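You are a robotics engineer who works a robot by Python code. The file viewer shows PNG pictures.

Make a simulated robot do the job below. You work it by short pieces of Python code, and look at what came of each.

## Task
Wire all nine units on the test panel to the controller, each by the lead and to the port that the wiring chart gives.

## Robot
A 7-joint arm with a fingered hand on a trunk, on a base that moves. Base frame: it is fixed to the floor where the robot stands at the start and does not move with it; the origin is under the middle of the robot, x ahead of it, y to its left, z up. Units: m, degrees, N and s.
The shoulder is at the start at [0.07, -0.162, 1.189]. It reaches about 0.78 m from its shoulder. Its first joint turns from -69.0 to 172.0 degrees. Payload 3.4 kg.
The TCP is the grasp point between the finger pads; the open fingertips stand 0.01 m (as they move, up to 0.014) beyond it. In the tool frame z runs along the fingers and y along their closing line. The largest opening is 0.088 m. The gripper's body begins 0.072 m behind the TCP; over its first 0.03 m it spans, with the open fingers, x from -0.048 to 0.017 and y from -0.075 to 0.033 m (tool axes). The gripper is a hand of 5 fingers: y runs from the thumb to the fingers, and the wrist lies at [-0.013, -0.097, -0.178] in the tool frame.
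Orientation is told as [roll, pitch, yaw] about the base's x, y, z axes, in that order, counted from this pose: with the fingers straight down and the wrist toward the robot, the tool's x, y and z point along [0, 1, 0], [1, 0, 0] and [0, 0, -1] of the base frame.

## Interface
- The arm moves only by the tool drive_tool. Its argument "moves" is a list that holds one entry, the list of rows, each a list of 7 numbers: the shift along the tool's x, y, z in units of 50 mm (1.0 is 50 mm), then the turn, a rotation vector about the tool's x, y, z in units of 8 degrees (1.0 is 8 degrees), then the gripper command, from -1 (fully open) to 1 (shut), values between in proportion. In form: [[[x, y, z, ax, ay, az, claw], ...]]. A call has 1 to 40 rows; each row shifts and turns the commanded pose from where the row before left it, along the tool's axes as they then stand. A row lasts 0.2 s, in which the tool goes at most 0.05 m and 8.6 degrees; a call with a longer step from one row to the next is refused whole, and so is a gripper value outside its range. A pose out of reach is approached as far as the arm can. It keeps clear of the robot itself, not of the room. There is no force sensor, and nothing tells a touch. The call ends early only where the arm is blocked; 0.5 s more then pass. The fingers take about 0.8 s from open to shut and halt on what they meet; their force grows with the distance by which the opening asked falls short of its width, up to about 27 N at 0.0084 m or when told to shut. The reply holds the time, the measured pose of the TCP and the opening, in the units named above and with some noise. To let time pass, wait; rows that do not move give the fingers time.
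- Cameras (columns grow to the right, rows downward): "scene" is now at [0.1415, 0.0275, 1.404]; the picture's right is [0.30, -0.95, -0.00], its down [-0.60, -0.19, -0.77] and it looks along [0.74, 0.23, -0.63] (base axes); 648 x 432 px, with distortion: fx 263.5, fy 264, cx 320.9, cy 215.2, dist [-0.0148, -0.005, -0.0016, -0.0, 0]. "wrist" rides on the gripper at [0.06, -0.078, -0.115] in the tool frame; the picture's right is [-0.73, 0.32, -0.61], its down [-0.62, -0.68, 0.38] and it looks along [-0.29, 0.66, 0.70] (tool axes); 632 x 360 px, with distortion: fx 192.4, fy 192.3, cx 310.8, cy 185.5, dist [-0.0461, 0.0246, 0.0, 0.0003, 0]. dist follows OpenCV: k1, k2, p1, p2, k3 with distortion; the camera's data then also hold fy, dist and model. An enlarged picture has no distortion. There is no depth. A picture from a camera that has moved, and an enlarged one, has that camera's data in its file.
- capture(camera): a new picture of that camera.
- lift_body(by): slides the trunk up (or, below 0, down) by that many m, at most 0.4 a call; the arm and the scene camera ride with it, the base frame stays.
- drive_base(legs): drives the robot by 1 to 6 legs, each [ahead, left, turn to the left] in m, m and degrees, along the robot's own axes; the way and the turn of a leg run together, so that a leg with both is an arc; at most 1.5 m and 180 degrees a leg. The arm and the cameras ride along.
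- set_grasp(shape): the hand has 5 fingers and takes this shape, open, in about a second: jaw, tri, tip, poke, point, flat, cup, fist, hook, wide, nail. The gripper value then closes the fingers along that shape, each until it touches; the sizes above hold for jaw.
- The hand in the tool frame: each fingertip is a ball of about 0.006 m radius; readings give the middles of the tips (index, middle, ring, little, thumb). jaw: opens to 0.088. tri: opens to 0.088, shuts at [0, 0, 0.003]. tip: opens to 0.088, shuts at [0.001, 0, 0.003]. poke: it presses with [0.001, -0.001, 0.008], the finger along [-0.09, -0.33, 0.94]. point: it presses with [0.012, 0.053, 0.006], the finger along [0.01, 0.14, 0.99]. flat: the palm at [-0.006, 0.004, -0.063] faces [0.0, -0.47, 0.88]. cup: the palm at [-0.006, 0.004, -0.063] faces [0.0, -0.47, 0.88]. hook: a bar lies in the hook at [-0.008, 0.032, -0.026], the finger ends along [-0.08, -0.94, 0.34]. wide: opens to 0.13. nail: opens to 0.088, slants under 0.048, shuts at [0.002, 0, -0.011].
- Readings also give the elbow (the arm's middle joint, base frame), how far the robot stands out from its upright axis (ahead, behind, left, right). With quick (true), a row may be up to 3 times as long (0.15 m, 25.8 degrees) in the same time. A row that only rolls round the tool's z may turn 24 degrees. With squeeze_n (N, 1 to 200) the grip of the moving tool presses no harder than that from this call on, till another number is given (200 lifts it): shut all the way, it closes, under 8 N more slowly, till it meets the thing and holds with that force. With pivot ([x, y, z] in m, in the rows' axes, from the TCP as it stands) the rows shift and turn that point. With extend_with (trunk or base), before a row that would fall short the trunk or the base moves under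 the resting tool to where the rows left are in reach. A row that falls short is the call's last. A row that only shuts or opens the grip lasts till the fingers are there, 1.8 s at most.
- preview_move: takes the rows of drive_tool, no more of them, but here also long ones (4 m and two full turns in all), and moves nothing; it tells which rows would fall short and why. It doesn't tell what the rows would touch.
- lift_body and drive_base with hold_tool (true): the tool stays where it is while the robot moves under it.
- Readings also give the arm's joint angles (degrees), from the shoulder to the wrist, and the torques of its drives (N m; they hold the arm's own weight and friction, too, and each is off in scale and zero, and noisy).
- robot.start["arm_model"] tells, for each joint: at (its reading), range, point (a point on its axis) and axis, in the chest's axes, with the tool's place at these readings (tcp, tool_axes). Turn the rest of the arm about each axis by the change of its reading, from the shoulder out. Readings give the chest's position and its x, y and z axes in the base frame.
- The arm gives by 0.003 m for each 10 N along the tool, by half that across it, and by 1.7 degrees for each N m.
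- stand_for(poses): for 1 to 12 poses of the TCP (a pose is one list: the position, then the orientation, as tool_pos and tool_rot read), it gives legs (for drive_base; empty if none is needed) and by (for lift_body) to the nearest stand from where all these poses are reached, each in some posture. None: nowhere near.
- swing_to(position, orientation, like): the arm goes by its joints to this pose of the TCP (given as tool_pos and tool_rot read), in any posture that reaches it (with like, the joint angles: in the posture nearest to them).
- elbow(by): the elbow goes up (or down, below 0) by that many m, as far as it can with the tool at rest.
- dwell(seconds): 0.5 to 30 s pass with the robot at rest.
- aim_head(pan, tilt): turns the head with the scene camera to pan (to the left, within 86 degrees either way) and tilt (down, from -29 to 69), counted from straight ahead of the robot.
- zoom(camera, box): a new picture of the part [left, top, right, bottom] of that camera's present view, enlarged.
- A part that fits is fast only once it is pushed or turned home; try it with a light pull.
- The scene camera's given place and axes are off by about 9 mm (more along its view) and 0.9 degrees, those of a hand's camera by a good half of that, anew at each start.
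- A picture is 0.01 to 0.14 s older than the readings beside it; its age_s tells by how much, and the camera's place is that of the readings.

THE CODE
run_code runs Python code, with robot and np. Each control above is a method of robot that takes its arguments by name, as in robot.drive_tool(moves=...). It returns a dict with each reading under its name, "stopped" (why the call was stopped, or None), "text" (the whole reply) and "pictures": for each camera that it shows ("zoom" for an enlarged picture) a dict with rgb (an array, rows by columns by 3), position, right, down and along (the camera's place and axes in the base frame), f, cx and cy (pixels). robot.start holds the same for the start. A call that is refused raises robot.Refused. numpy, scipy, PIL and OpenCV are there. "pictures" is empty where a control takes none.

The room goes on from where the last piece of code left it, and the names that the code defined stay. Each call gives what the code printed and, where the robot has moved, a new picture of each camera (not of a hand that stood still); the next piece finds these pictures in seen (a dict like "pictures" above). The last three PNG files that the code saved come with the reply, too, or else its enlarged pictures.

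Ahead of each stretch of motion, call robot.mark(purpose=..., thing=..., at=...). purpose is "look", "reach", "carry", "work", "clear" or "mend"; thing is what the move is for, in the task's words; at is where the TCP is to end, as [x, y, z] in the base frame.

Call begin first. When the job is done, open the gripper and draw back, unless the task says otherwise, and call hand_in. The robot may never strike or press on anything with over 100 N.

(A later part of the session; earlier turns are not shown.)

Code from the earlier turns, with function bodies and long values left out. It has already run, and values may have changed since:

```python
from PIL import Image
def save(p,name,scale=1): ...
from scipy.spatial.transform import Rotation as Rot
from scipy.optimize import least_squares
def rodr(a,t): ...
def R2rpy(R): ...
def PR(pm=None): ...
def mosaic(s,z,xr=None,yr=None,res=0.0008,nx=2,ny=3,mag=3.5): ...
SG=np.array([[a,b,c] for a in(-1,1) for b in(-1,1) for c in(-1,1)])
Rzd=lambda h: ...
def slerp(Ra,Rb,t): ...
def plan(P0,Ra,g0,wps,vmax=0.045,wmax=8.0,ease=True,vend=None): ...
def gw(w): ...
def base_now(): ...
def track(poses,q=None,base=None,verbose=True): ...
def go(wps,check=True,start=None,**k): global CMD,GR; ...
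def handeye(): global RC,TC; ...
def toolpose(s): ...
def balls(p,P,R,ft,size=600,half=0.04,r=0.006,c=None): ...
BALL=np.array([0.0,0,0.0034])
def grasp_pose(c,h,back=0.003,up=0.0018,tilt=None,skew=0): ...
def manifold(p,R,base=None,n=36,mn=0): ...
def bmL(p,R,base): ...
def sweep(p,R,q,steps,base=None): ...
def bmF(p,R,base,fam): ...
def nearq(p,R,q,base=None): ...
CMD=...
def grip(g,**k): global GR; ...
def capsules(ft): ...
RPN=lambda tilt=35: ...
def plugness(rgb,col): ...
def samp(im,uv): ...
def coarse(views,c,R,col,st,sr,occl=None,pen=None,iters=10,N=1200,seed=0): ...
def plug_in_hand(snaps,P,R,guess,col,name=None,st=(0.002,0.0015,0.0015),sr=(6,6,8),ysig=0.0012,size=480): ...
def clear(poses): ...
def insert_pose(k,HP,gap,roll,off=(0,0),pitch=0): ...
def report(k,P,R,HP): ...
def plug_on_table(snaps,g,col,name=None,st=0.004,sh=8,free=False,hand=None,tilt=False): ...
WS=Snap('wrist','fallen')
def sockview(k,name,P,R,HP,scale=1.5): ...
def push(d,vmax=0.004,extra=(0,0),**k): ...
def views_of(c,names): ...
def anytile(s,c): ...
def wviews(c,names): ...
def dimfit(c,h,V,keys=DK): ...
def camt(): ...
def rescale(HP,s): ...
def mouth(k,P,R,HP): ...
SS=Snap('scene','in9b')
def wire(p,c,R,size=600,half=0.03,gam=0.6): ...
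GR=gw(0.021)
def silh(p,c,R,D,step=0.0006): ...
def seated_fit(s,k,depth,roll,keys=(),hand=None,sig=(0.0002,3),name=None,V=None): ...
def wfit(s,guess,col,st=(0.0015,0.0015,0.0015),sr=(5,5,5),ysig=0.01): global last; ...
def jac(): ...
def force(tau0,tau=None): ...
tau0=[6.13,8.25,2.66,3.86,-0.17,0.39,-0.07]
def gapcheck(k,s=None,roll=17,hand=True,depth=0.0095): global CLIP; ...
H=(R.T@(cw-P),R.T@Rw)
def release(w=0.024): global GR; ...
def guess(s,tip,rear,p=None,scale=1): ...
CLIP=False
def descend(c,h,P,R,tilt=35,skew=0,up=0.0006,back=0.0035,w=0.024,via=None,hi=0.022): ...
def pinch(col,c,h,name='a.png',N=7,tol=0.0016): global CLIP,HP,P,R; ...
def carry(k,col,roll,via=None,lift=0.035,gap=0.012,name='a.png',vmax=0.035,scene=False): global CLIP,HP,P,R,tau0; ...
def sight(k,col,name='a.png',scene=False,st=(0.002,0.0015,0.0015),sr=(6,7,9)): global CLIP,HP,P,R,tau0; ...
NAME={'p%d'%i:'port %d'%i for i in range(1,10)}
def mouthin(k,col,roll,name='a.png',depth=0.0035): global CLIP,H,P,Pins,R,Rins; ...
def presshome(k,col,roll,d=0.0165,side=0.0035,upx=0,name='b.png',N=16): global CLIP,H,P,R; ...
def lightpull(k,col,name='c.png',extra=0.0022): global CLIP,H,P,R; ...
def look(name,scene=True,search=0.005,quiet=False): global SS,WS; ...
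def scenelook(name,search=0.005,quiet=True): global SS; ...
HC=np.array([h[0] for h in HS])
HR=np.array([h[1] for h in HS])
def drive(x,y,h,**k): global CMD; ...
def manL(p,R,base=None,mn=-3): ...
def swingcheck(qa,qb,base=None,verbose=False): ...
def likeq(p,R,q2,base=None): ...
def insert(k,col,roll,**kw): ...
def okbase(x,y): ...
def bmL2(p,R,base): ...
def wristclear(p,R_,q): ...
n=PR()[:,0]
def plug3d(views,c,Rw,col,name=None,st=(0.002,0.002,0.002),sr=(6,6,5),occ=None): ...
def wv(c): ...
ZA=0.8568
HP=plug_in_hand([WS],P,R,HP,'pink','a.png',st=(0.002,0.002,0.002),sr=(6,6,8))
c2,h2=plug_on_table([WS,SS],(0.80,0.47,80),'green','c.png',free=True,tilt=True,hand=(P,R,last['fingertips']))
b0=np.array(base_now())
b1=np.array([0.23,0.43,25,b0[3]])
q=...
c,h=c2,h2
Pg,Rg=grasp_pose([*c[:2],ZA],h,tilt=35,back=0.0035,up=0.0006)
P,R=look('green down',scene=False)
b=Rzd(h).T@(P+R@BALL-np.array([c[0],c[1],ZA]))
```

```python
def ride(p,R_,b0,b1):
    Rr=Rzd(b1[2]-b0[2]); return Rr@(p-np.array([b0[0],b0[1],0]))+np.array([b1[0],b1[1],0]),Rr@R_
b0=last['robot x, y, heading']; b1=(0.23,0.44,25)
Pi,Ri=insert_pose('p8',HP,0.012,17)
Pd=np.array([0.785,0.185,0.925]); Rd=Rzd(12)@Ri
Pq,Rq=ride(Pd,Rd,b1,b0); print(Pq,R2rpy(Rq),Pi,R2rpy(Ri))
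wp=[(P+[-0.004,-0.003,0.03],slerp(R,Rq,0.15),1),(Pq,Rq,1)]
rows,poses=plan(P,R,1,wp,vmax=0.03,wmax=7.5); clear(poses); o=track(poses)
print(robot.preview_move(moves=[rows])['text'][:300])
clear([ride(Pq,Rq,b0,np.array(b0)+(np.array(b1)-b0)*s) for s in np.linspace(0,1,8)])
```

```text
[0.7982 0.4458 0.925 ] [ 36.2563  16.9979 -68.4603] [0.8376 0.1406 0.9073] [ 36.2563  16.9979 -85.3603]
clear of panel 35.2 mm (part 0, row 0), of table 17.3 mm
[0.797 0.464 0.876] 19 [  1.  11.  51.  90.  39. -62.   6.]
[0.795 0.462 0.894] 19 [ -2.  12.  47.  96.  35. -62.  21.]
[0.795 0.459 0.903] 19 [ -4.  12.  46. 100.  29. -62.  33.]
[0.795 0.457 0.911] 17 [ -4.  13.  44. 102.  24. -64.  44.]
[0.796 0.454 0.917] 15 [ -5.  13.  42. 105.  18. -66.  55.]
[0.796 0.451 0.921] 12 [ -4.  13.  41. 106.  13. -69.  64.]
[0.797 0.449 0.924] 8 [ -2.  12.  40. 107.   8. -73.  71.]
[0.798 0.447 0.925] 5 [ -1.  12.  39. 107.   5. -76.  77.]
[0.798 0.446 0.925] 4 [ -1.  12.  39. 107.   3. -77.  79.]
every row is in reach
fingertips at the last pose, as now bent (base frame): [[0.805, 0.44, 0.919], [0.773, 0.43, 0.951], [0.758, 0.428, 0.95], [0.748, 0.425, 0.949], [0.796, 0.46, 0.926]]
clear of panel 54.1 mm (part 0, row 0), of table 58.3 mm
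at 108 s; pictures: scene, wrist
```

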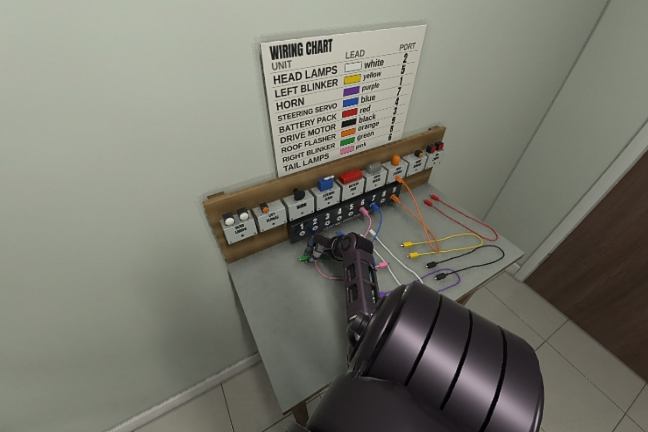

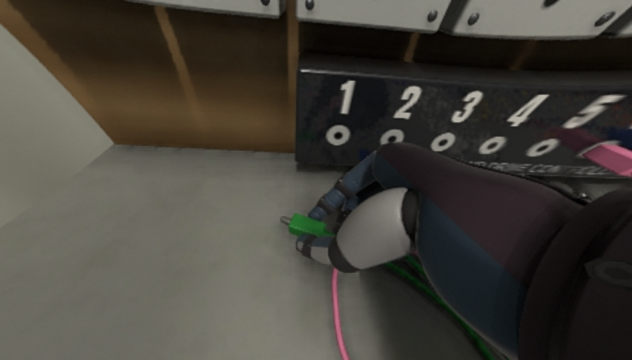

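```python
Pd=np.array([0.785,0.18,0.925]); Rd=Rzd(18)@Ri
Pq,Rq=ride(Pd,Rd,b1,b0)
wp=[(P+[-0.004,-0.003,0.03],slerp(R,Rq,0.15),1),(Pq,Rq,1)]
robot.mark(purpose='carry',thing='green lead to controller port 8',at=list(map(float,Pi)))
go(wp,start=(P,R),vmax=0.03,wmax=7.5); print(last['fingertips'][0],last['fingertips'][4])
ft=np.array(last['fingertips'])
if ft[0,1]-ft[4,1]>0.019:
    drive(*b1); print(last['fingertips'][0],last['fingertips'][4])
    P,R=look('green rode',search=0.01)
    Image.fromarray(mosaic(SS,ZA,(0.5,0.92),(0.0,0.62),0.0006)).save('b.png')
    HP=plug_in_hand([WS],P,R,HP,'green','a.png')
```

```text
{'t': 111.0, 'tool_pos': [0.8008, 0.441, 0.9244], 'tool_rot': [36.1, 16.8, -62.7], 'width': 0.0098, 'stopped': None, 'joint angles': [0.6, 11.7, 43.3, 105.9, 7.5, -76.4, 69.1]}
   err mm [ 2.2  0.1 -0.6] deg [-0.24  0.04 -0.19]
[0.0014, 0.0093, 0.0044] [0.0006, -0.0126, 0.0022]
{'t': 113.3, 'tool_pos': [0.7853, 0.1779, 0.9241], 'tool_rot': [36.4, 17.0, -67.6], 'width': 0.0098, 'stopped': None, 'joint angles': [0.5, 11.5, 43.5, 106.1, 7.9, -76.3, 69.1]}
base [0.2309, 0.4389, 24.8]
[0.0014, 0.0093, 0.0044] [0.0014, -0.013, 0.0027]
loc wrist 4 rms mrad 0.28 dpos [-0.4  0.2  0. ] drot [-0.08 -0.12 -0.05]
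loc scene 14 rms mrad 0.11 dpos [ 0.3 -0.2 -0.2] drot [-0.01 -0.01 -0.01]
tool [0.7843 0.1775 0.9245] [ 36.48  16.91 -67.6 ] cmd-true [ 1.   0.4 -0.4]
in hand c [1.9 0.5 8.7] tip [17.8 11.9 20.1] roll,pitch,yaw vs nominal [  5.7   0.5 -30.2] [(42, 165)] | index,thumb in plug [ 1.9 -8.6  4.1] [-10.2  10.2   3.5]
at 120 s; pictures: scene, wrist, b.png, a.png
```

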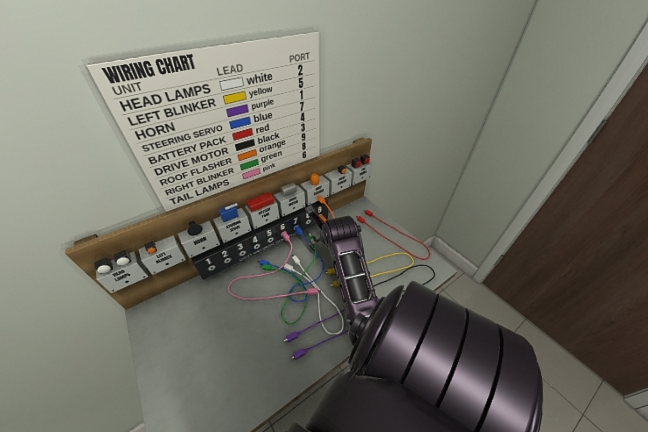

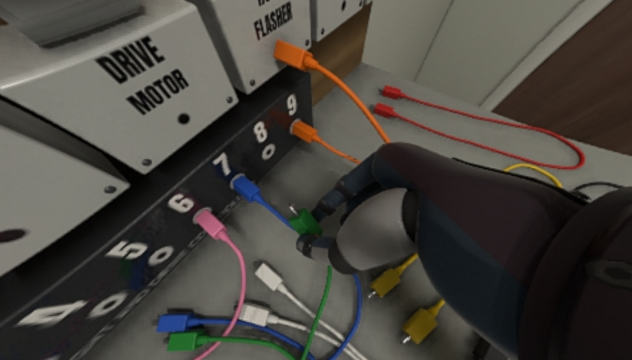

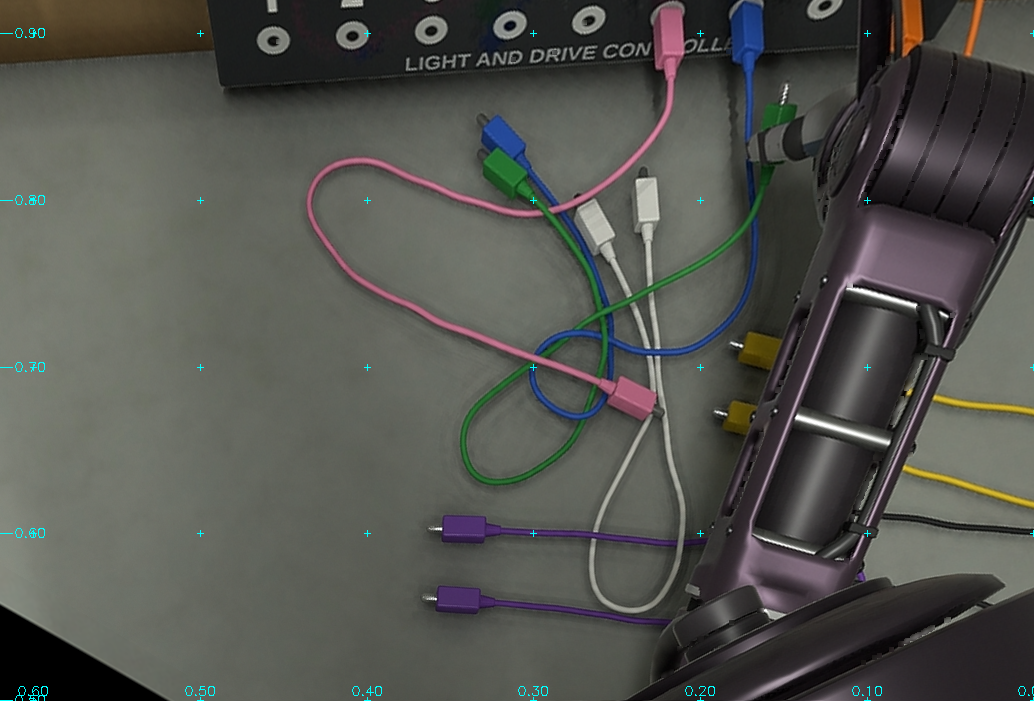

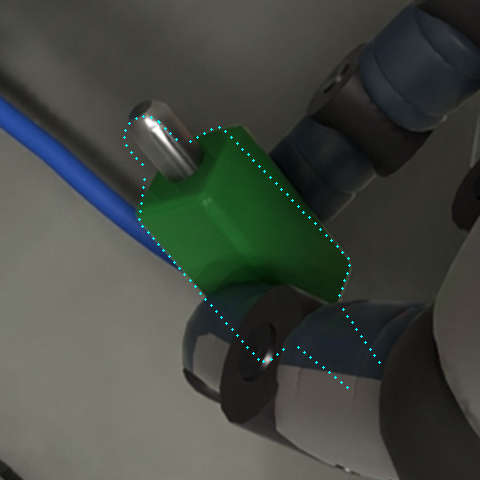

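```python
best=None
for pit in (-20,-35,-50):
    g=(np.array([0.002,-0.001,0.005]),RPN()@Rot.from_euler('y',pit,degrees=True).as_matrix())
    H_=plug_in_hand([WS],P,R,g,'green','a%d.png'%-pit,st=(0.003,0.0015,0.003),sr=(8,12,10),size=400)
Image.fromarray(np.hstack([np.array(Image.open('a%d.png'%p_)) for p_ in (20,35,50)])).save('a.png')
save(SS.tile(P+0.03*SG,2,6),'b.png',1)
```

```text
in hand c [ 2.8 -1.2  5.1] tip [24.9  1.   0.3] roll,pitch,yaw vs nominal [ 15.2 -47.1  -8.2] [(76, 154)] | index,thumb in plug [ -0.2 -10.3   2.7] [-2.  12.   0.8]
in hand c [ 2.9 -1.3  5. ] tip [24.9  0.9  0.1] roll,pitch,yaw vs nominal [ 15.  -47.3  -8.1] [(74, 154)] | index,thumb in plug [ -0.3 -10.4   2.6] [-2.1 11.8  0.7]
in hand c [ 2.9 -1.3  5. ] tip [24.9  0.9  0.1] roll,pitch,yaw vs nominal [ 15.  -47.3  -8.1] [(74, 154)] | index,thumb in plug [ -0.3 -10.4   2.6] [-2.1 11.9  0.7]
at 120 s; pictures: a50.png, a.png, b.png
```

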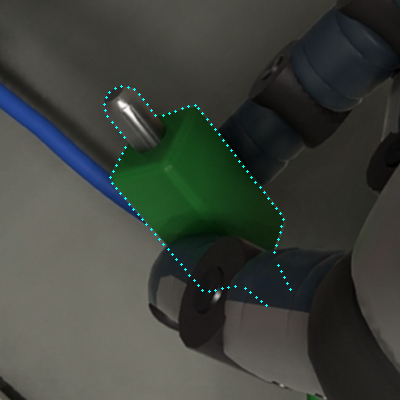

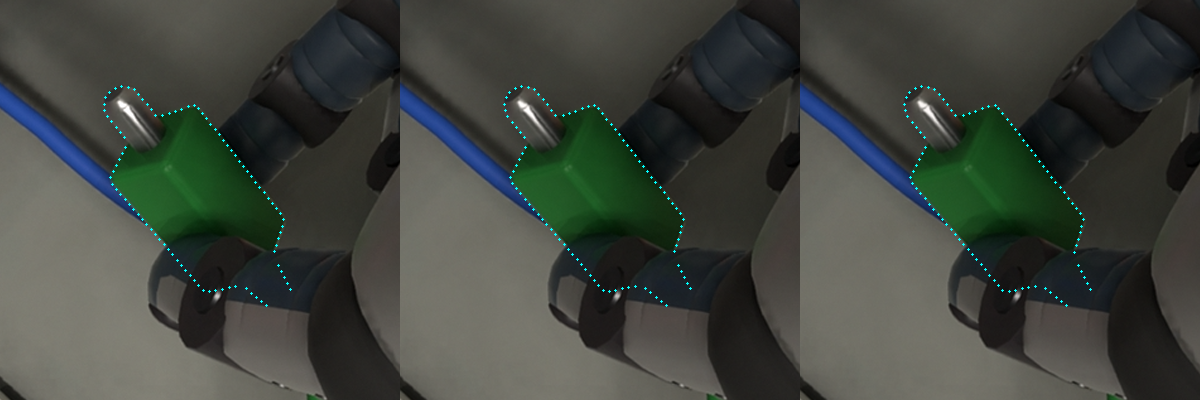

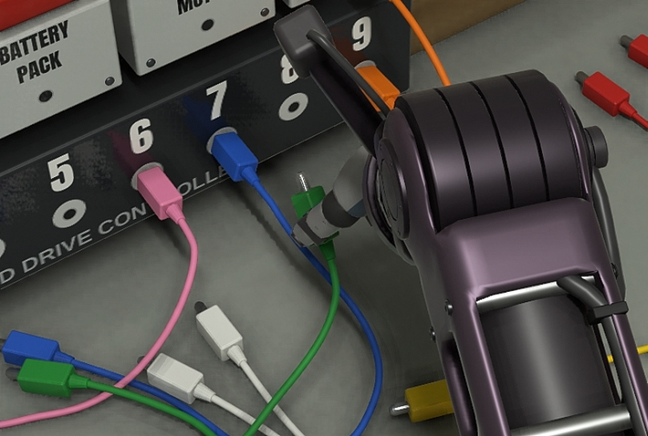

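```python
HP=H_
Pg,Rg=grasp_pose([0.818,0.145,ZA],3.7,tilt=35,back=0.002,up=0.0004)
wp=[(Pg+np.array([-0.03,0.001,0.03]),slerp(R,Rg,0.9),1),(Pg+np.array([-0.012,0,0.007]),Rg,1),(Pg,Rg,1)]
rows,poses=plan(P,R,1,wp,vmax=0.018,wmax=7); clear(poses)
robot.mark(purpose='mend',thing='green plug, level it in the pinch',at=list(map(float,Pg)))
go(wp,start=(P,R),vmax=0.018,wmax=7); print(last['fingertips'][0],last['fingertips'][4])
P,R=look('green level',scene=False)
HP=plug_in_hand([WS],P,R,(np.array([0.002,-0.001,0.005]),RPN()),'green','a.png',st=(0.003,0.0015,0.002),sr=(8,10,10))
```

```text
clear of panel 62.1 mm (part 5, row 6), of table 2.1 mm
{'t': 121.5, 'tool_pos': [0.8157, 0.1446, 0.859], 'tool_rot': [34.9, 0.1, -86.3], 'width': 0.0111, 'stopped': None, 'joint angles': [3.2, 13.0, 29.2, 86.0, -27.4, -61.4, 101.9]}
   err mm [ 1.6 -0.1 -1. ] deg [0.09 0.11 0.  ]
[0.0016, 0.008, 0.0028] [0.0014, -0.013, 0.0027]
loc wrist 1 rms mrad 0.00 dpos [-0.2 -0.1 -0.2] drot [ 0.    0.02 -0.01]
tool [0.8142 0.1452 0.861 ] [ 34.88  -0.05 -86.31] cmd-true [-0.2 -0.4 -1. ]
in hand c [ 1.1 -1.2  5.3] tip [19.2  3.2 18.1] roll,pitch,yaw vs nominal [ -0.9   0.4 -11.3] [(83, 174)] | index,thumb in plug [ 0.8 -9.3  2.1] [-3.5 11.3  2.4]
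at 121 s; pictures: scene, wrist, a.png
```

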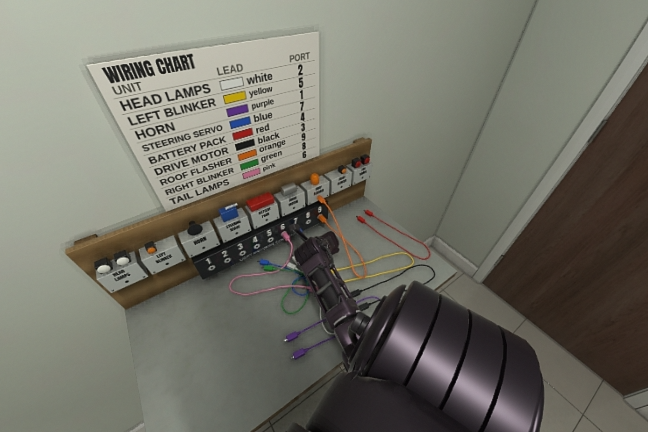

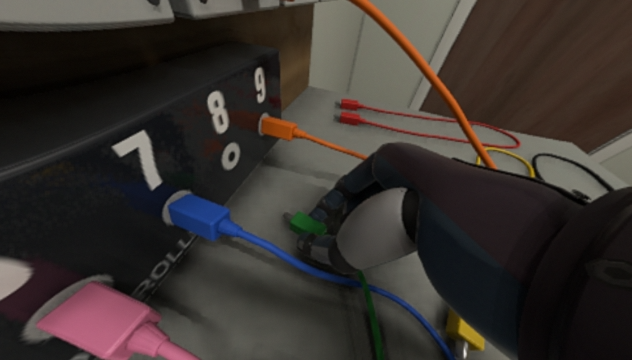

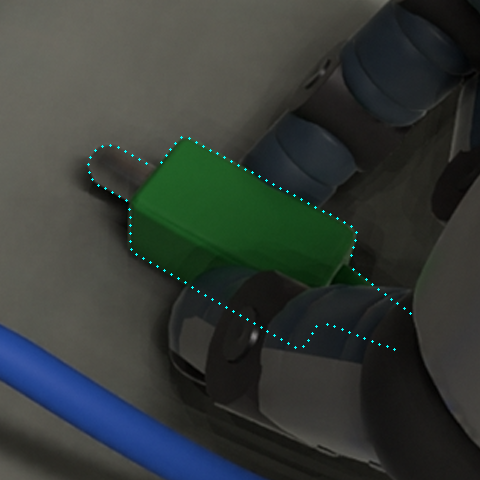

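```python
def carry(k,col,roll,via=None,lift=0.035,gap=0.012,name='a.png',vmax=0.035,scene=False,N=10,pre=0.028):
    global P,R,HP,CLIP,tau0
    Pi,Ri=insert_pose(k,HP,gap,roll)
    wp=(via if via is not None else [(P+[0,0,lift],slerp(R,Ri,0.15),1)])+[(Pi-pre*n+[0,0,0.004*pre/0.028],slerp(R,Ri,0.95),1),(Pi,Ri,1)]
    clear(plan(P,R,1,wp,vmax=vmax)[1])
    robot.mark(purpose='carry',thing='%s lead to %s'%(col,NAME[k]),at=list(map(float,Pi)))
    go(wp,start=(P,R),vmax=vmax,wmax=7.5,squeeze_n=N); sight(k,col,name,scene)
Pi,Ri=insert_pose('p8',HP,0.012,15)
carry('p8','green',15,via=[(P+[0.002,0,0.025],slerp(R,Ri,0.4),1)],vmax=0.02,pre=0.012)
```

```text
clear of panel 37.6 mm (part 0, row 4), of table 11.1 mm
{'t': 122.8, 'tool_pos': [0.8405, 0.1392, 0.9054], 'tool_rot': [38.6, 14.8, -74.5], 'width': 0.0075, 'stopped': None, 'joint angles': [2.5, 22.4, 34.8, 89.0, 5.5, -64.5, 85.0]}
   err mm [ 1.7 -0.9 -0.2] deg [ 0.14 -0.15  0.11]
[0.0013, 0.0066, 0.003] [-0.0004, -0.0128, 0.0015]
loc wrist 3 rms mrad 0.05 dpos [-0.2  0.6 -0.8] drot [-0.01  0.05  0.05]
tool [0.8393 0.1399 0.9051] [ 38.64  14.88 -74.36] cmd-true [-0.5  0.2  0.5]
in hand c [ 0.9 -0.6  7.3] tip [21.   2.8 17.1] roll,pitch,yaw vs nominal [-1.4 -9.  -8.8] [(80, 180)] | index,thumb in plug [-0.4 -7.5  3.7] [-5.5 11.3  5.2]
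tip rel p8 (in,left,up) mm [-10.73  -0.11   1.59] axis yaw 0.1, up 9.9 deg
at 123 s; pictures: scene, wrist, a.png
```

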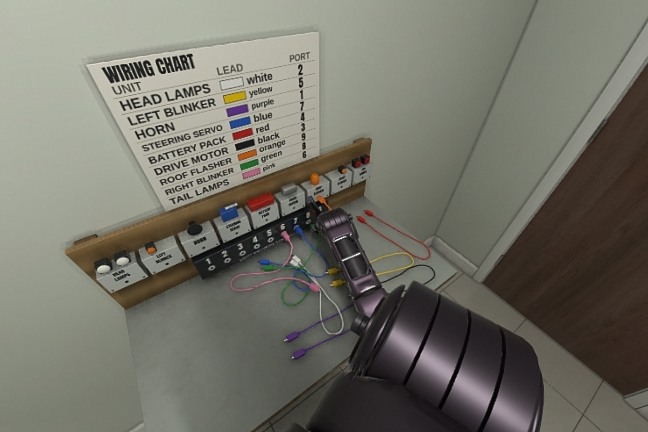

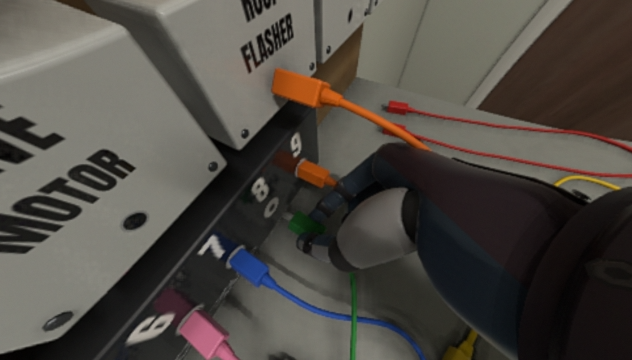

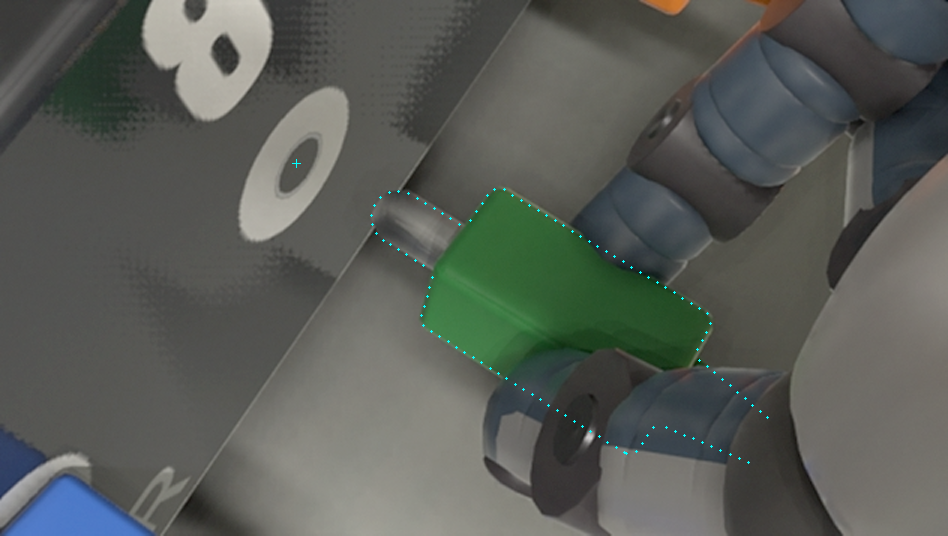

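```python
print(clear([insert_pose('p8',HP,-0.013,15)]))
tip=mouthin('p8','green',15)
```

```text
clear of panel 4.0 mm (part 5, row 0), of table 49.0 mm
0.003992716535591745
{'t': 124.1, 'tool_pos': [0.8531, 0.1407, 0.9083], 'tool_rot': [28.0, 14.7, -77.5], 'width': 0.0074, 'stopped': None, 'joint angles': [10.3, 26.6, 29.9, 82.5, 1.9, -75.2, 83.9]}
   err mm [-0.9 -0.5  0.1] deg [-0.17  0.21 -0.17]
[0.0013, 0.0066, 0.003] [-0.0004, -0.0128, 0.0015] force [0.6 0.8 1.6]
loc wrist 2 rms mrad 0.00 dpos [ 0.5 -0.9  0.2] drot [-0.04 -0.01  0.  ]
tool [0.8527 0.1406 0.9077] [ 27.99  14.68 -77.58] cmd-true [1.3 0.6 0.5]
in hand c [ 0.7 -1.1  6.6] tip [19.6  3.3 18.2] roll,pitch,yaw vs nominal [  6.8  -3.2 -11.3] [(60, 155)] | index,thumb in plug [ 0.1 -7.4  4.1] [-5.8 11.1  2.5]
tip rel p8 (in,left,up) mm [ 1.43 -0.84 -2.42] axis yaw -1.3, up -6.4 deg
at 124 s; pictures: scene, wrist, a.png
```

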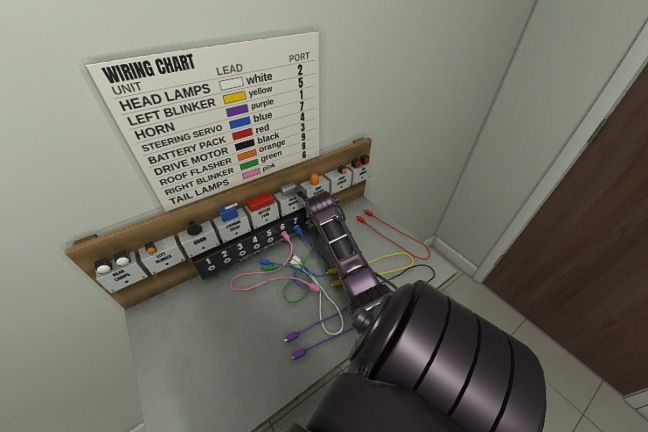

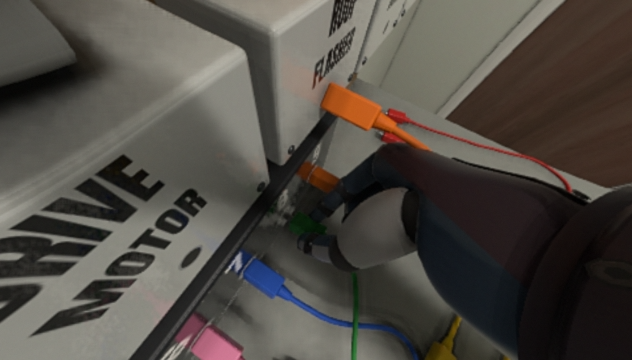

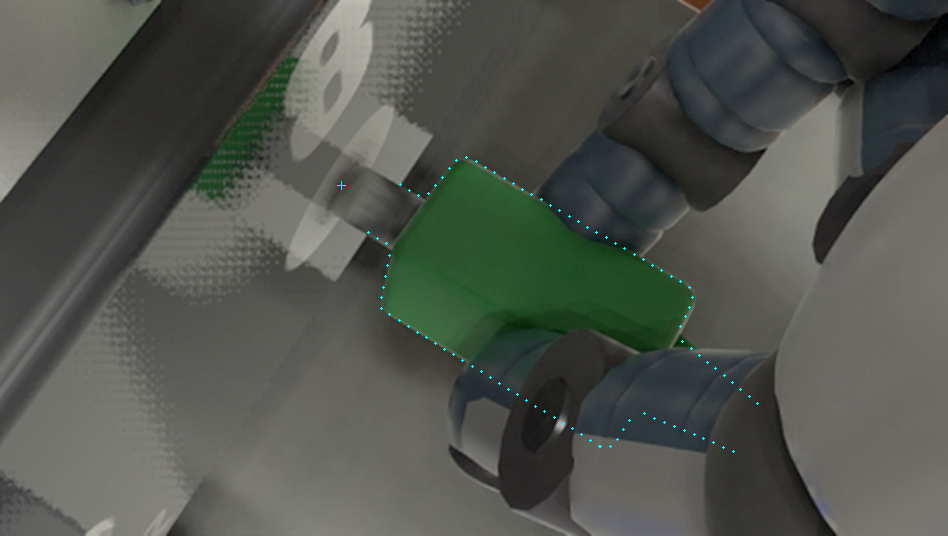

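```python
s_=least_squares(lambda s:mouth('p8',P,R,rescale(H,s[0]))[1:]*1e3,[1.0]); print(s_.x,s_.fun); H2=rescale(H,s_.x[0]); report('p8',P,R,H2)
ft=np.array(last['fingertips']); print(np.round(H2[1].T@(ft[0]-H2[0])*1e3,1),np.round(H2[1].T@(ft[4]-H2[0])*1e3,1))
cw,Rw,d=gapcheck('p8',roll=20,depth=0.001); print(np.round(Rw.T@(P+R@ft[0]-cw)*1e3,1),np.round(Rw.T@(P+R@ft[4]-cw)*1e3,1))
p=WS.tile(P+0.025*SG,2,6); Image.fromarray(np.hstack([balls(p,P,R,ft,half=0.03),wire(p,cw,Rw)])).save('b.png'); print(HC,HR)
```

```text
[0.984] [-0.229   0.0578]
tip rel p8 (in,left,up) mm [ 1.32 -0.26 -0.09] axis yaw -1.3, up -6.4 deg
[ 0.5 -8.7  2.2] [-5.5  9.8  0.6]
p8 depth,left,up [ 1.5  -0.08  0.01] roll,pitch,yaw [16.1  2.2  0.4] {} [(61, 160)]
[ 0.1 -8.   3. ] [-5.  10.9  3. ]
[[ 0.004  0.022 -0.026]
 [ 0.008  0.025 -0.06 ]
 [-0.038  0.026 -0.03 ]
 [-0.038  0.024 -0.07 ]
 [ 0.003 -0.06  -0.09 ]
 [ 0.066 -0.092 -0.13 ]
 [-0.013 -0.097 -0.178]
 [-0.023  0.026 -0.02 ]
 [-0.002 -0.027 -0.037]] [0.008 0.011 0.01  0.011 0.016 0.021 0.045 0.007 0.011]
at 124 s; pictures: b.png
```

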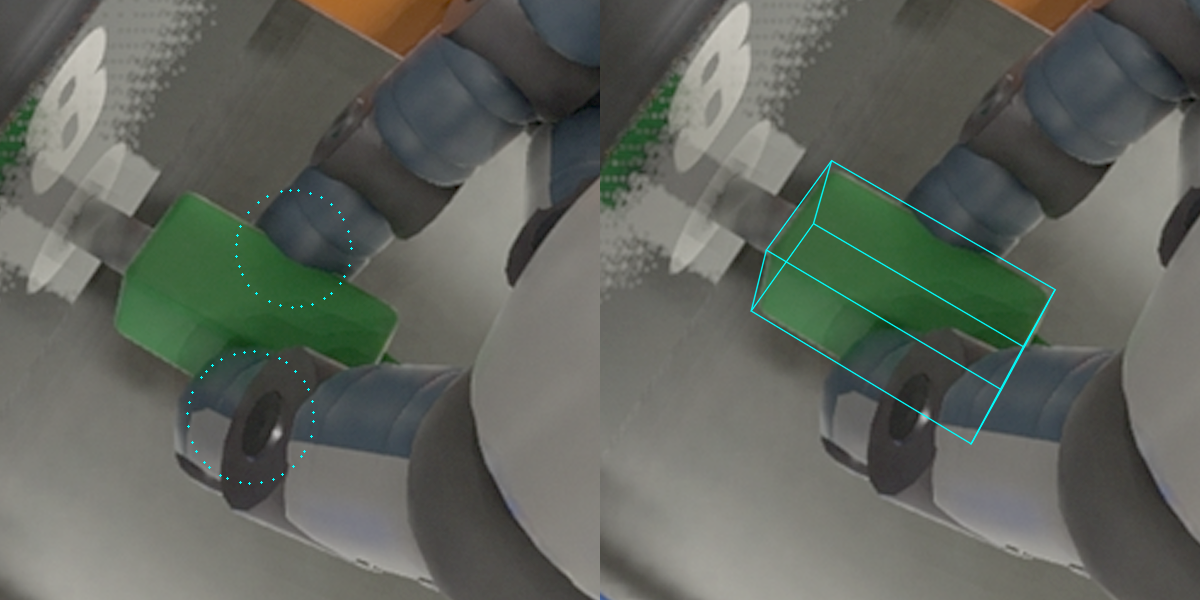

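```python
def push(d,vmax=0.004,extra=(0,0),dtilt=0,dyaw=0,**k):
    Rr=rodr(np.array([0,0,1.]),np.radians(dyaw))@rodr(PR()[:,1],-np.radians(dtilt)); Rn=Rr@CMD[1]; b=CMD[0]+CMD[1]@BALL
    return go([(b-Rn@BALL+PR()@np.array([d,*extra]),Rn,GR)],start=CMD,vmax=vmax,check=False,**k)
def presshome(k,col,roll,d=0.0165,side=0.0035,upx=0,name='b.png',N=16,dtilt=0,dyaw=0):
    global P,R,H,CLIP
    push(d,vmax=0.004,extra=(side,upx),squeeze_n=N,dtilt=dtilt,dyaw=dyaw); F=force(tau0); print(last['fingertips'][0],last['fingertips'][4],'force',F)
    P,R=look(col+' home '+k,scene=False)
    CLIP=True; H=plug_in_hand([WS],P,R,(H[0]-H[1][:,0]*0.0015,H[1]),col,None,(0.002,0.001,0.001),(3,4,4)); report(k,P,R,H)
    s_=least_squares(lambda s:mouth(k,P,R,rescale(H,s[0]))[1:]*1e3,[1.0]).x[0]; H=rescale(H,s_); tip=report(k,P,R,H); sockview(k,name,P,R,H); CLIP=False
    return tip,F
H=(R.T@(cw-P),R.T@Rw)
tip,F=presshome('p8','green',15,d=0.0165,side=0.003,dtilt=3)
```

```text
{'t': 125.9, 'tool_pos': [0.8609, 0.1417, 0.9085], 'tool_rot': [30.7, 13.9, -77.1], 'width': 0.0074, 'stopped': None, 'joint angles': [11.0, 26.8, 28.7, 80.3, 1.3, -71.2, 85.7]}
   err mm [-9.2 -3.6  0.4] deg [-0.56  0.48 -0.46]
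[0.0022, 0.0079, 0.0035] [-0.005, -0.0107, 0.0003] force [16.9  4.6 -0.4]
loc wrist 2 rms mrad 0.00 dpos [ 0.3 -0.4 -0.5] drot [ 0.02 -0.    0.  ]
tool [0.8623 0.1409 0.9087] [ 30.76  13.95 -77.05] cmd-true [ 7.8  4.3 -0.5]
in hand c [-5.  -0.2  3.9] tip [13.7  1.5 16.5] roll,pitch,yaw vs nominal [-5.7 -1.1 -4.3] [(52, 147)] | index,thumb in plug [ 6.4 -8.   3.6] [-2.8 10.   4. ]
tip rel p8 (in,left,up) mm [ 5.22 -0.06 -1.21] axis yaw 5.8, up -4.1 deg
tip rel p8 (in,left,up) mm [ 5.17  0.19 -0.27] axis yaw 5.8, up -4.1 deg
at 126 s; pictures: scene, wrist, b.png
```

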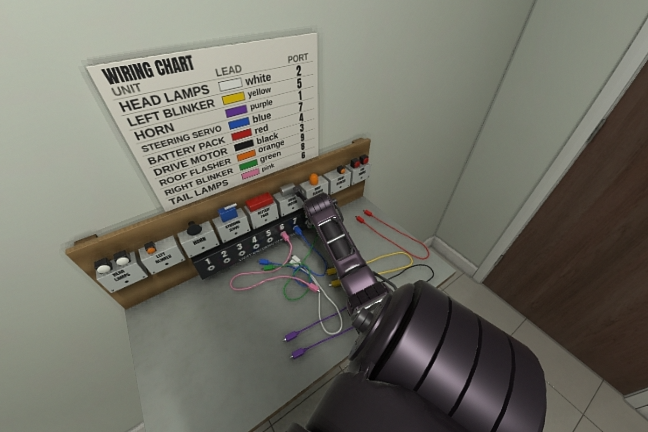

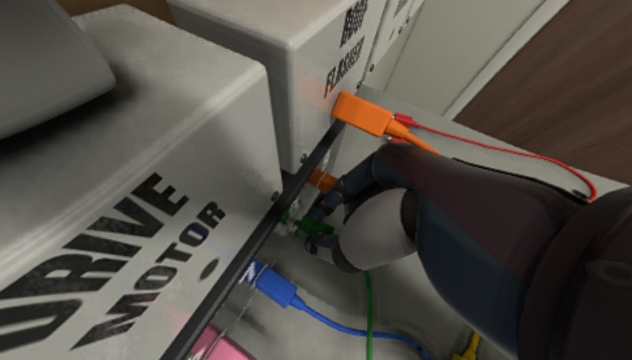

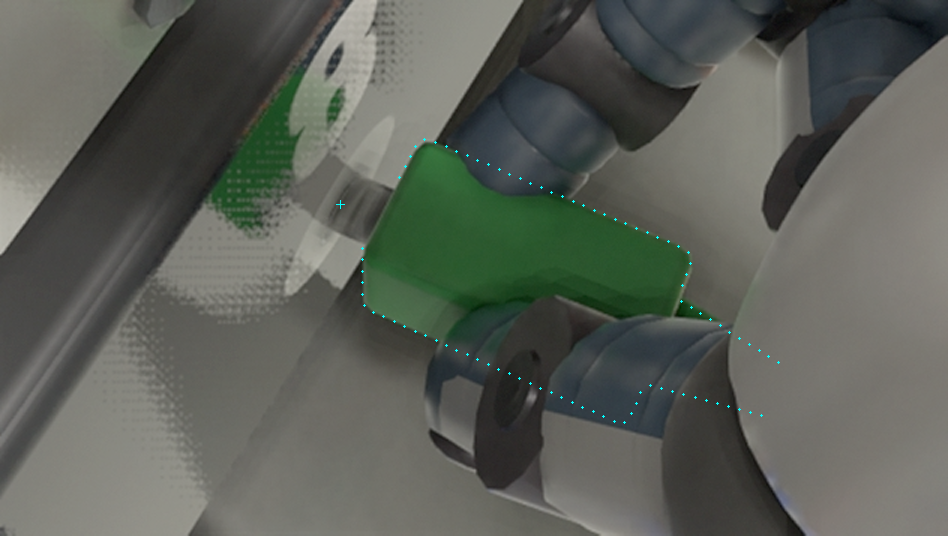

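```python
def turned(P,R,dtilt,dyaw,d=0):
    Rr=rodr(np.array([0,0,1.]),np.radians(dyaw))@rodr(PR()[:,1],-np.radians(dtilt)); return P+R@BALL-Rr@R@BALL+d*n,Rr@R
for dt,dy in ((0,0),(0,-10),(3,-10),(5,-10),(5,-14)):
    p_,R_=turned(P,R,dt,dy,0.005); print(dt,dy,np.round(R2rpy(R_),1),end=' '); clear([(p_,R_)]); track([(p_,R_)])
```

```text
0 0 [ 30.8  14.  -77. ] clear of panel 7.1 mm (part 0, row 0), of table 47.9 mm
[0.867 0.141 0.909] 11 [ 12.  27.  29.  79.   1. -70.  85.]
0 -10 [ 30.8  14.  -87. ] clear of panel -2.1 mm (part 5, row 0), of table 47.9 mm
[0.867 0.142 0.909] 7 [ 15.  24.  29.  78.  -8. -74.  94.]
3 -10 [ 33.8  13.4 -86.3] clear of panel 6.5 mm (part 5, row 0), of table 45.5 mm
[0.867 0.142 0.909] 10 [ 13.  24.  27.  80.  -7. -71.  98.]
5 -10 [ 35.8  13.1 -85.9] clear of panel 12.1 mm (part 5, row 0), of table 44.0 mm
[0.867 0.142 0.909] 12 [ 12.  24.  28.  81.  -7. -69.  99.]
5 -14 [ 35.8  13.1 -89.9] clear of panel 8.2 mm (part 5, row 0), of table 44.0 mm
[0.867 0.142 0.909] 10 [ 14.  22.  29.  80. -12. -71. 101.]
at 126 s; pictures: none, as the robot has not moved
```

```python
tip,F=presshome('p8','green',15,d=-0.001,side=0.002,upx=-0.001,dtilt=4,dyaw=-11)
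```

```text
{'t': 126.7, 'tool_pos': [0.866, 0.1437, 0.9065], 'tool_rot': [34.9, 13.2, -86.8], 'width': 0.0073, 'stopped': None, 'joint angles': [12.2, 21.8, 29.7, 82.0, -9.6, -70.8, 97.0]}
   err mm [-2.6 -3.8 -0.5] deg [-0.44  0.43 -0.18]
[0.0022, 0.0079, 0.0035] [-0.0056, -0.0105, 0.0006] force [7.3 6.5 0.4]
loc wrist 2 rms mrad 0.01 dpos [-0.1  0.1  0.2] drot [-0.04 -0.    0.05]
tool [0.8651 0.1438 0.9077] [ 35.01  13.19 -86.8 ] cmd-true [ 3.6  3.7 -0.7]
in hand c [-4.4  0.6  3.9] tip [13.9  0.3 17.3] roll,pitch,yaw vs nominal [-11.1   1.2   0.8] [(62, 143)] | index,thumb in plug [ 5.  -8.   2.8] [-2.8 10.6  4.1]
tip rel p8 (in,left,up) mm [ 9.52  0.1  -1.07] axis yaw 0.5, up -1.0 deg
tip rel p8 (in,left,up) mm [ 9.46  0.35 -0.24] axis yaw 0.5, up -1.0 deg
at 127 s; pictures: scene, wrist, b.png
```

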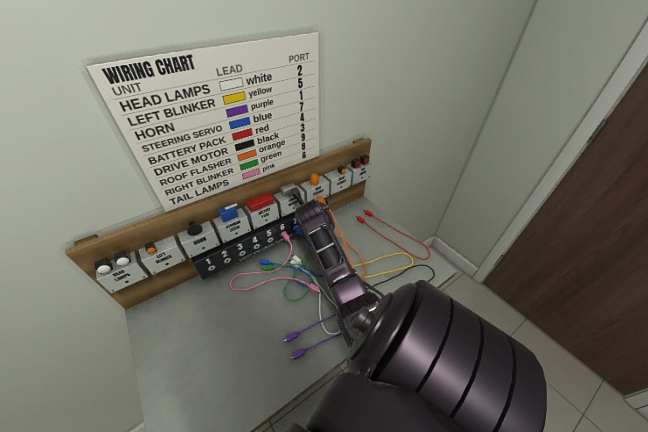

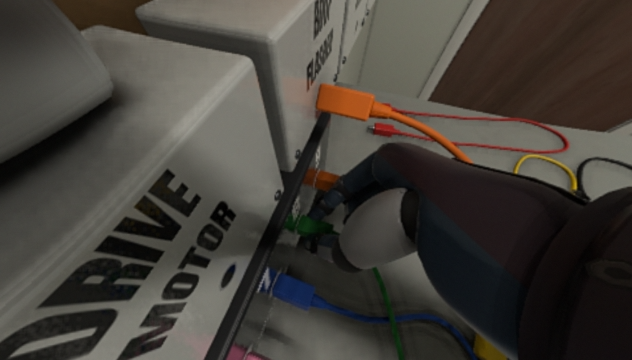

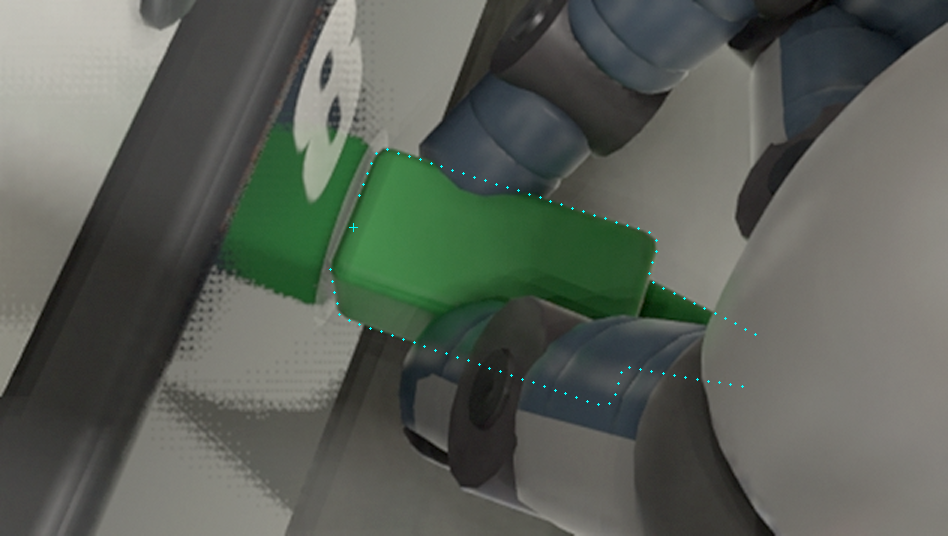

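```python
d_,F=lightpull('p8','green')
```

```text
{'t': 127.4, 'tool_pos': [0.8628, 0.1433, 0.9054], 'tool_rot': [35.4, 13.5, -86.8], 'width': 0.0073, 'stopped': None, 'joint angles': [11.1, 21.5, 30.5, 83.6, -8.8, -70.8, 96.8]}
   err mm [ 2.7  0.3 -2.3] deg [-0.11 -0.04 -0.3 ]
pull force [-4.6  2.6  1.3]
tool [0.8626 0.1432 0.9069] [ 35.42  13.55 -86.77] cmd-true [-2.5 -0.2  0.8]
p8 depth,left,up [ 9.58  0.06 -0.03] roll,pitch,yaw [ 2.7 -1.7  0.4] {} [(60, 144)]
at 127 s; pictures: scene, wrist, c.png
```

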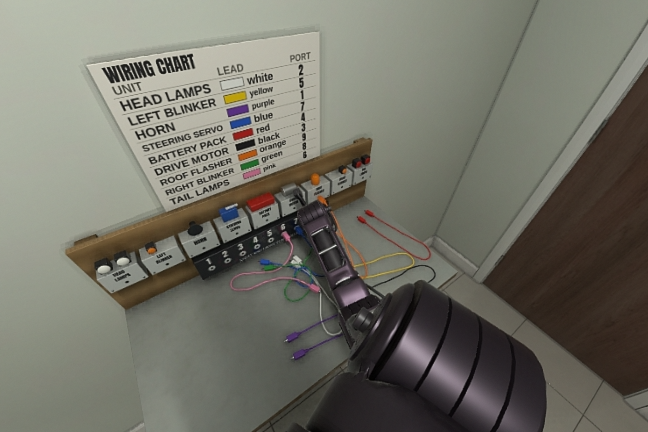

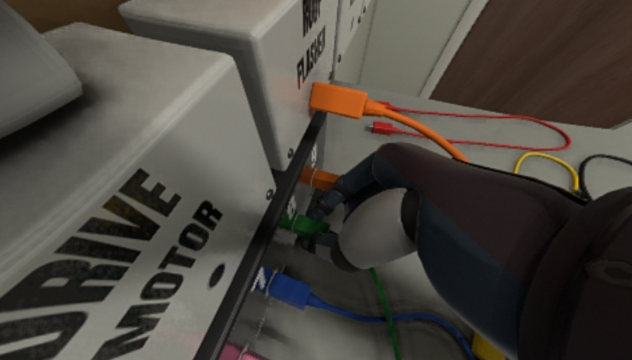

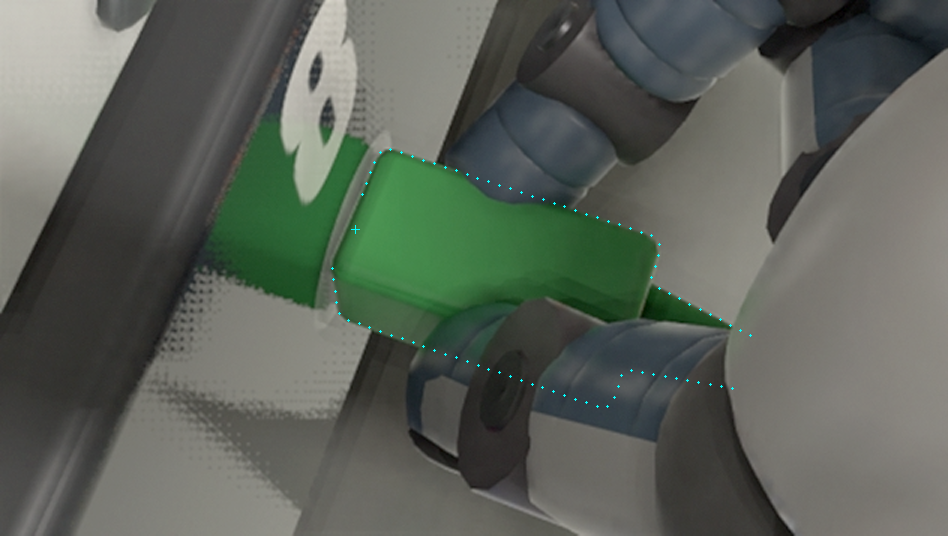

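```python
scenelook('after p8',0.008,False)
Image.fromarray(mosaic(SS,ZA,(0.52,0.90),(0.14,0.50),0.0004,nx=3,ny=3,mag=6)).save('a.png')
save(SS.tile(np.array([[0.84,0.35,ZA],[0.62,0.35,ZA],[0.62,0.2,ZA],[0.84,0.2,ZA]]),2,6),'b.png',1.8)
```

```text
loc scene 13 rms mrad 0.08 dpos [ 0.3 -0.4 -0.2] drot [-0.01 -0.01 -0.  ]
at 127 s; pictures: a.png, b.png
```

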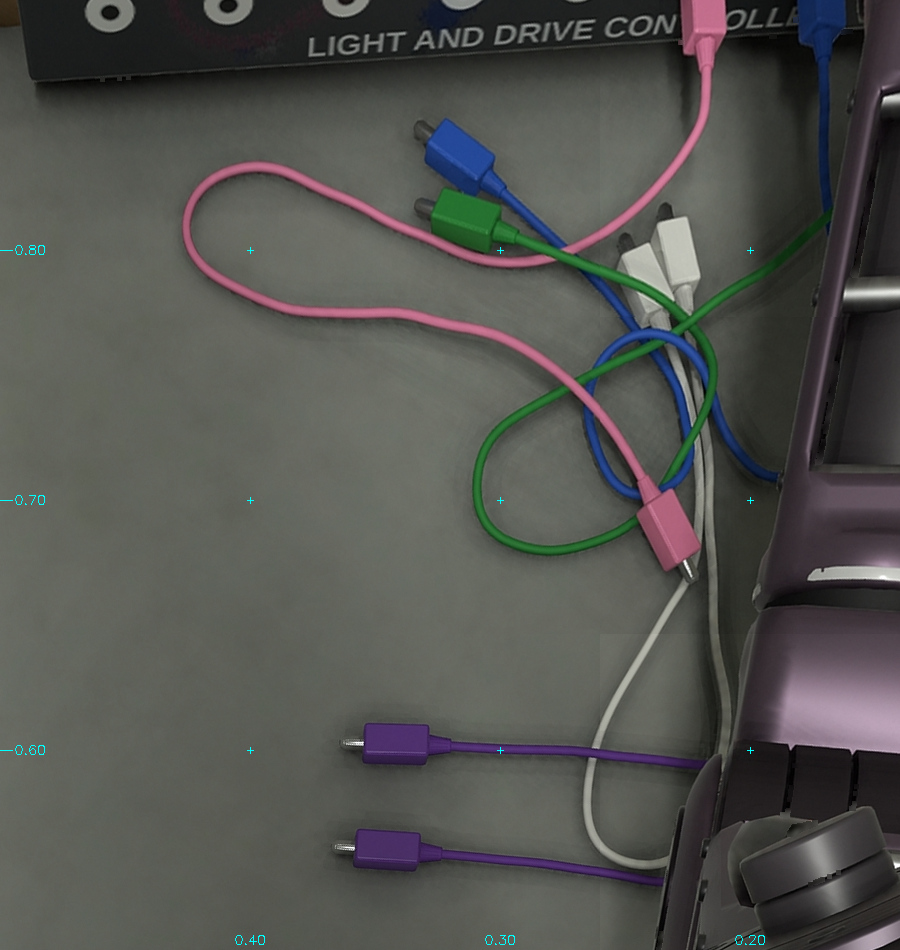

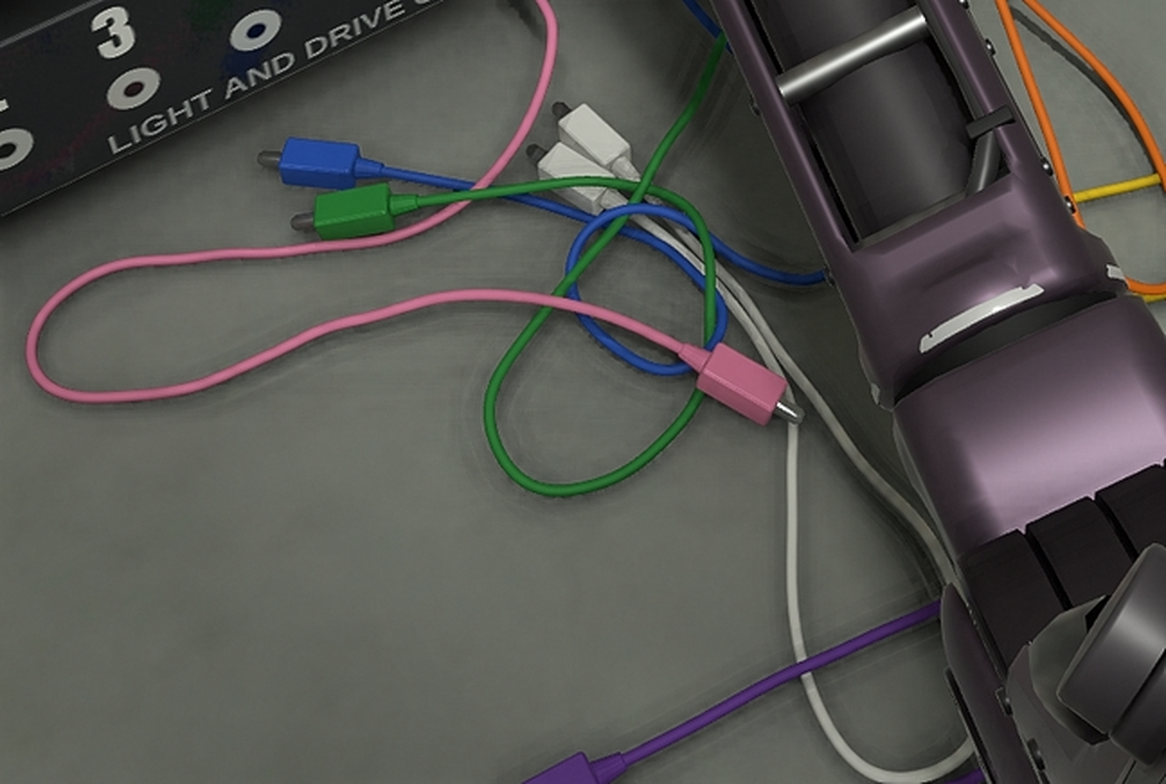

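```python
cg,hg=plug_on_table([SS],(0.812,0.314,78),'green','a.png')
cb,hb=plug_on_table([SS],(0.836,0.316,55),'blue','b.png')
print('blue in green frame',np.round(Rzd(hg).T@(cb-cg)*1e3,1),hb-hg)
P1=P-0.035*R[:,2]-0.012*n
Pg,Rg=grasp_pose(cg,hg,tilt=35,back=-0.022); Pv=Pg+[-0.006,0,0.042]
wp=[(P1,R,gw(0.024)),(np.array([0.80,0.22,0.955]),slerp(R,Rg,0.45),gw(0.022)),(Pv,Rg,gw(0.020))]
rows,poses=plan(P,R,gw(0.022),wp,vmax=0.035,wmax=7.5); clear(poses); o=track(poses[::2])
robot.mark(purpose='clear',thing='green plug in port 8',at=list(map(float,P1)))
release(0.022)
robot.mark(purpose='reach',thing='green lead, second plug',at=list(map(float,Pv)))
go(wp,start=(P,R),vmax=0.035,wmax=7.5)
P,R=look('green1 above')
save(WS.tile(cg+0.045*SG*[1,1,0.1],2,6),'c.png',1.6)
```

```text
plug [0.8119 0.3135 0.8568] [ 0.   0.  71.2] [(139, 186)]
plug [0.8366 0.3163 0.8568] [ 0.   0.  52.5] [(165, 174)]
blue in green frame [ 10.6 -22.5   0. ] -18.72283579852717
clear of panel 28.3 mm (part 5, row 0), of table 45.5 mm
[0.849 0.138 0.919] 7 [  9.  21.  33.  89.  -8. -74.  95.]
[0.816 0.148 0.945] 5 [ -1.  23.  33. 102.   2. -76.  91.]
[0.802 0.197 0.954] 8 [ -7.  23.  29. 110.   8. -73.  83.]
[0.8   0.242 0.953] 13 [ -8.  23.  26. 112.  13. -68.  73.]
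[0.802 0.285 0.936] 24 [-11.  32.  15. 108.  20. -57.  73.]
[0.81  0.324 0.91 ] 33 [ -7.  34.   8. 101.  26. -48.  62.]
{'t': 128.7, 'tool_pos': [0.8595, 0.1429, 0.9066], 'tool_rot': [35.3, 13.7, -86.7], 'width': 0.0226, 'stopped': None, 'joint angles': [10.8, 21.5, 30.7, 83.8, -8.6, -71.0, 96.6]}
{'t': 131.7, 'tool_pos': [0.8092, 0.3318, 0.9029], 'tool_rot': [34.8, 0.1, -18.8], 'width': 0.0202, 'stopped': None, 'joint angles': [-5.4, 30.3, 9.3, 99.2, 27.8, -48.4, 53.3]}
   err mm [-3.1 -0.7 -0.5] deg [-0.16  0.16  0.01]
loc wrist 8 rms mrad 0.16 dpos [ 0.3 -0.3  0.3] drot [-0.03  0.01  0.01]
loc scene 12 rms mrad 0.08 dpos [ 0.4 -0.2 -0.3] drot [-0.01 -0.01 -0.01]
tool [0.8089 0.3326 0.9033] [ 34.82   0.1  -18.67] cmd-true [ 3.5 -0.1  0.1]
at 132 s; pictures: scene, wrist, a.png, b.png, c.png
```

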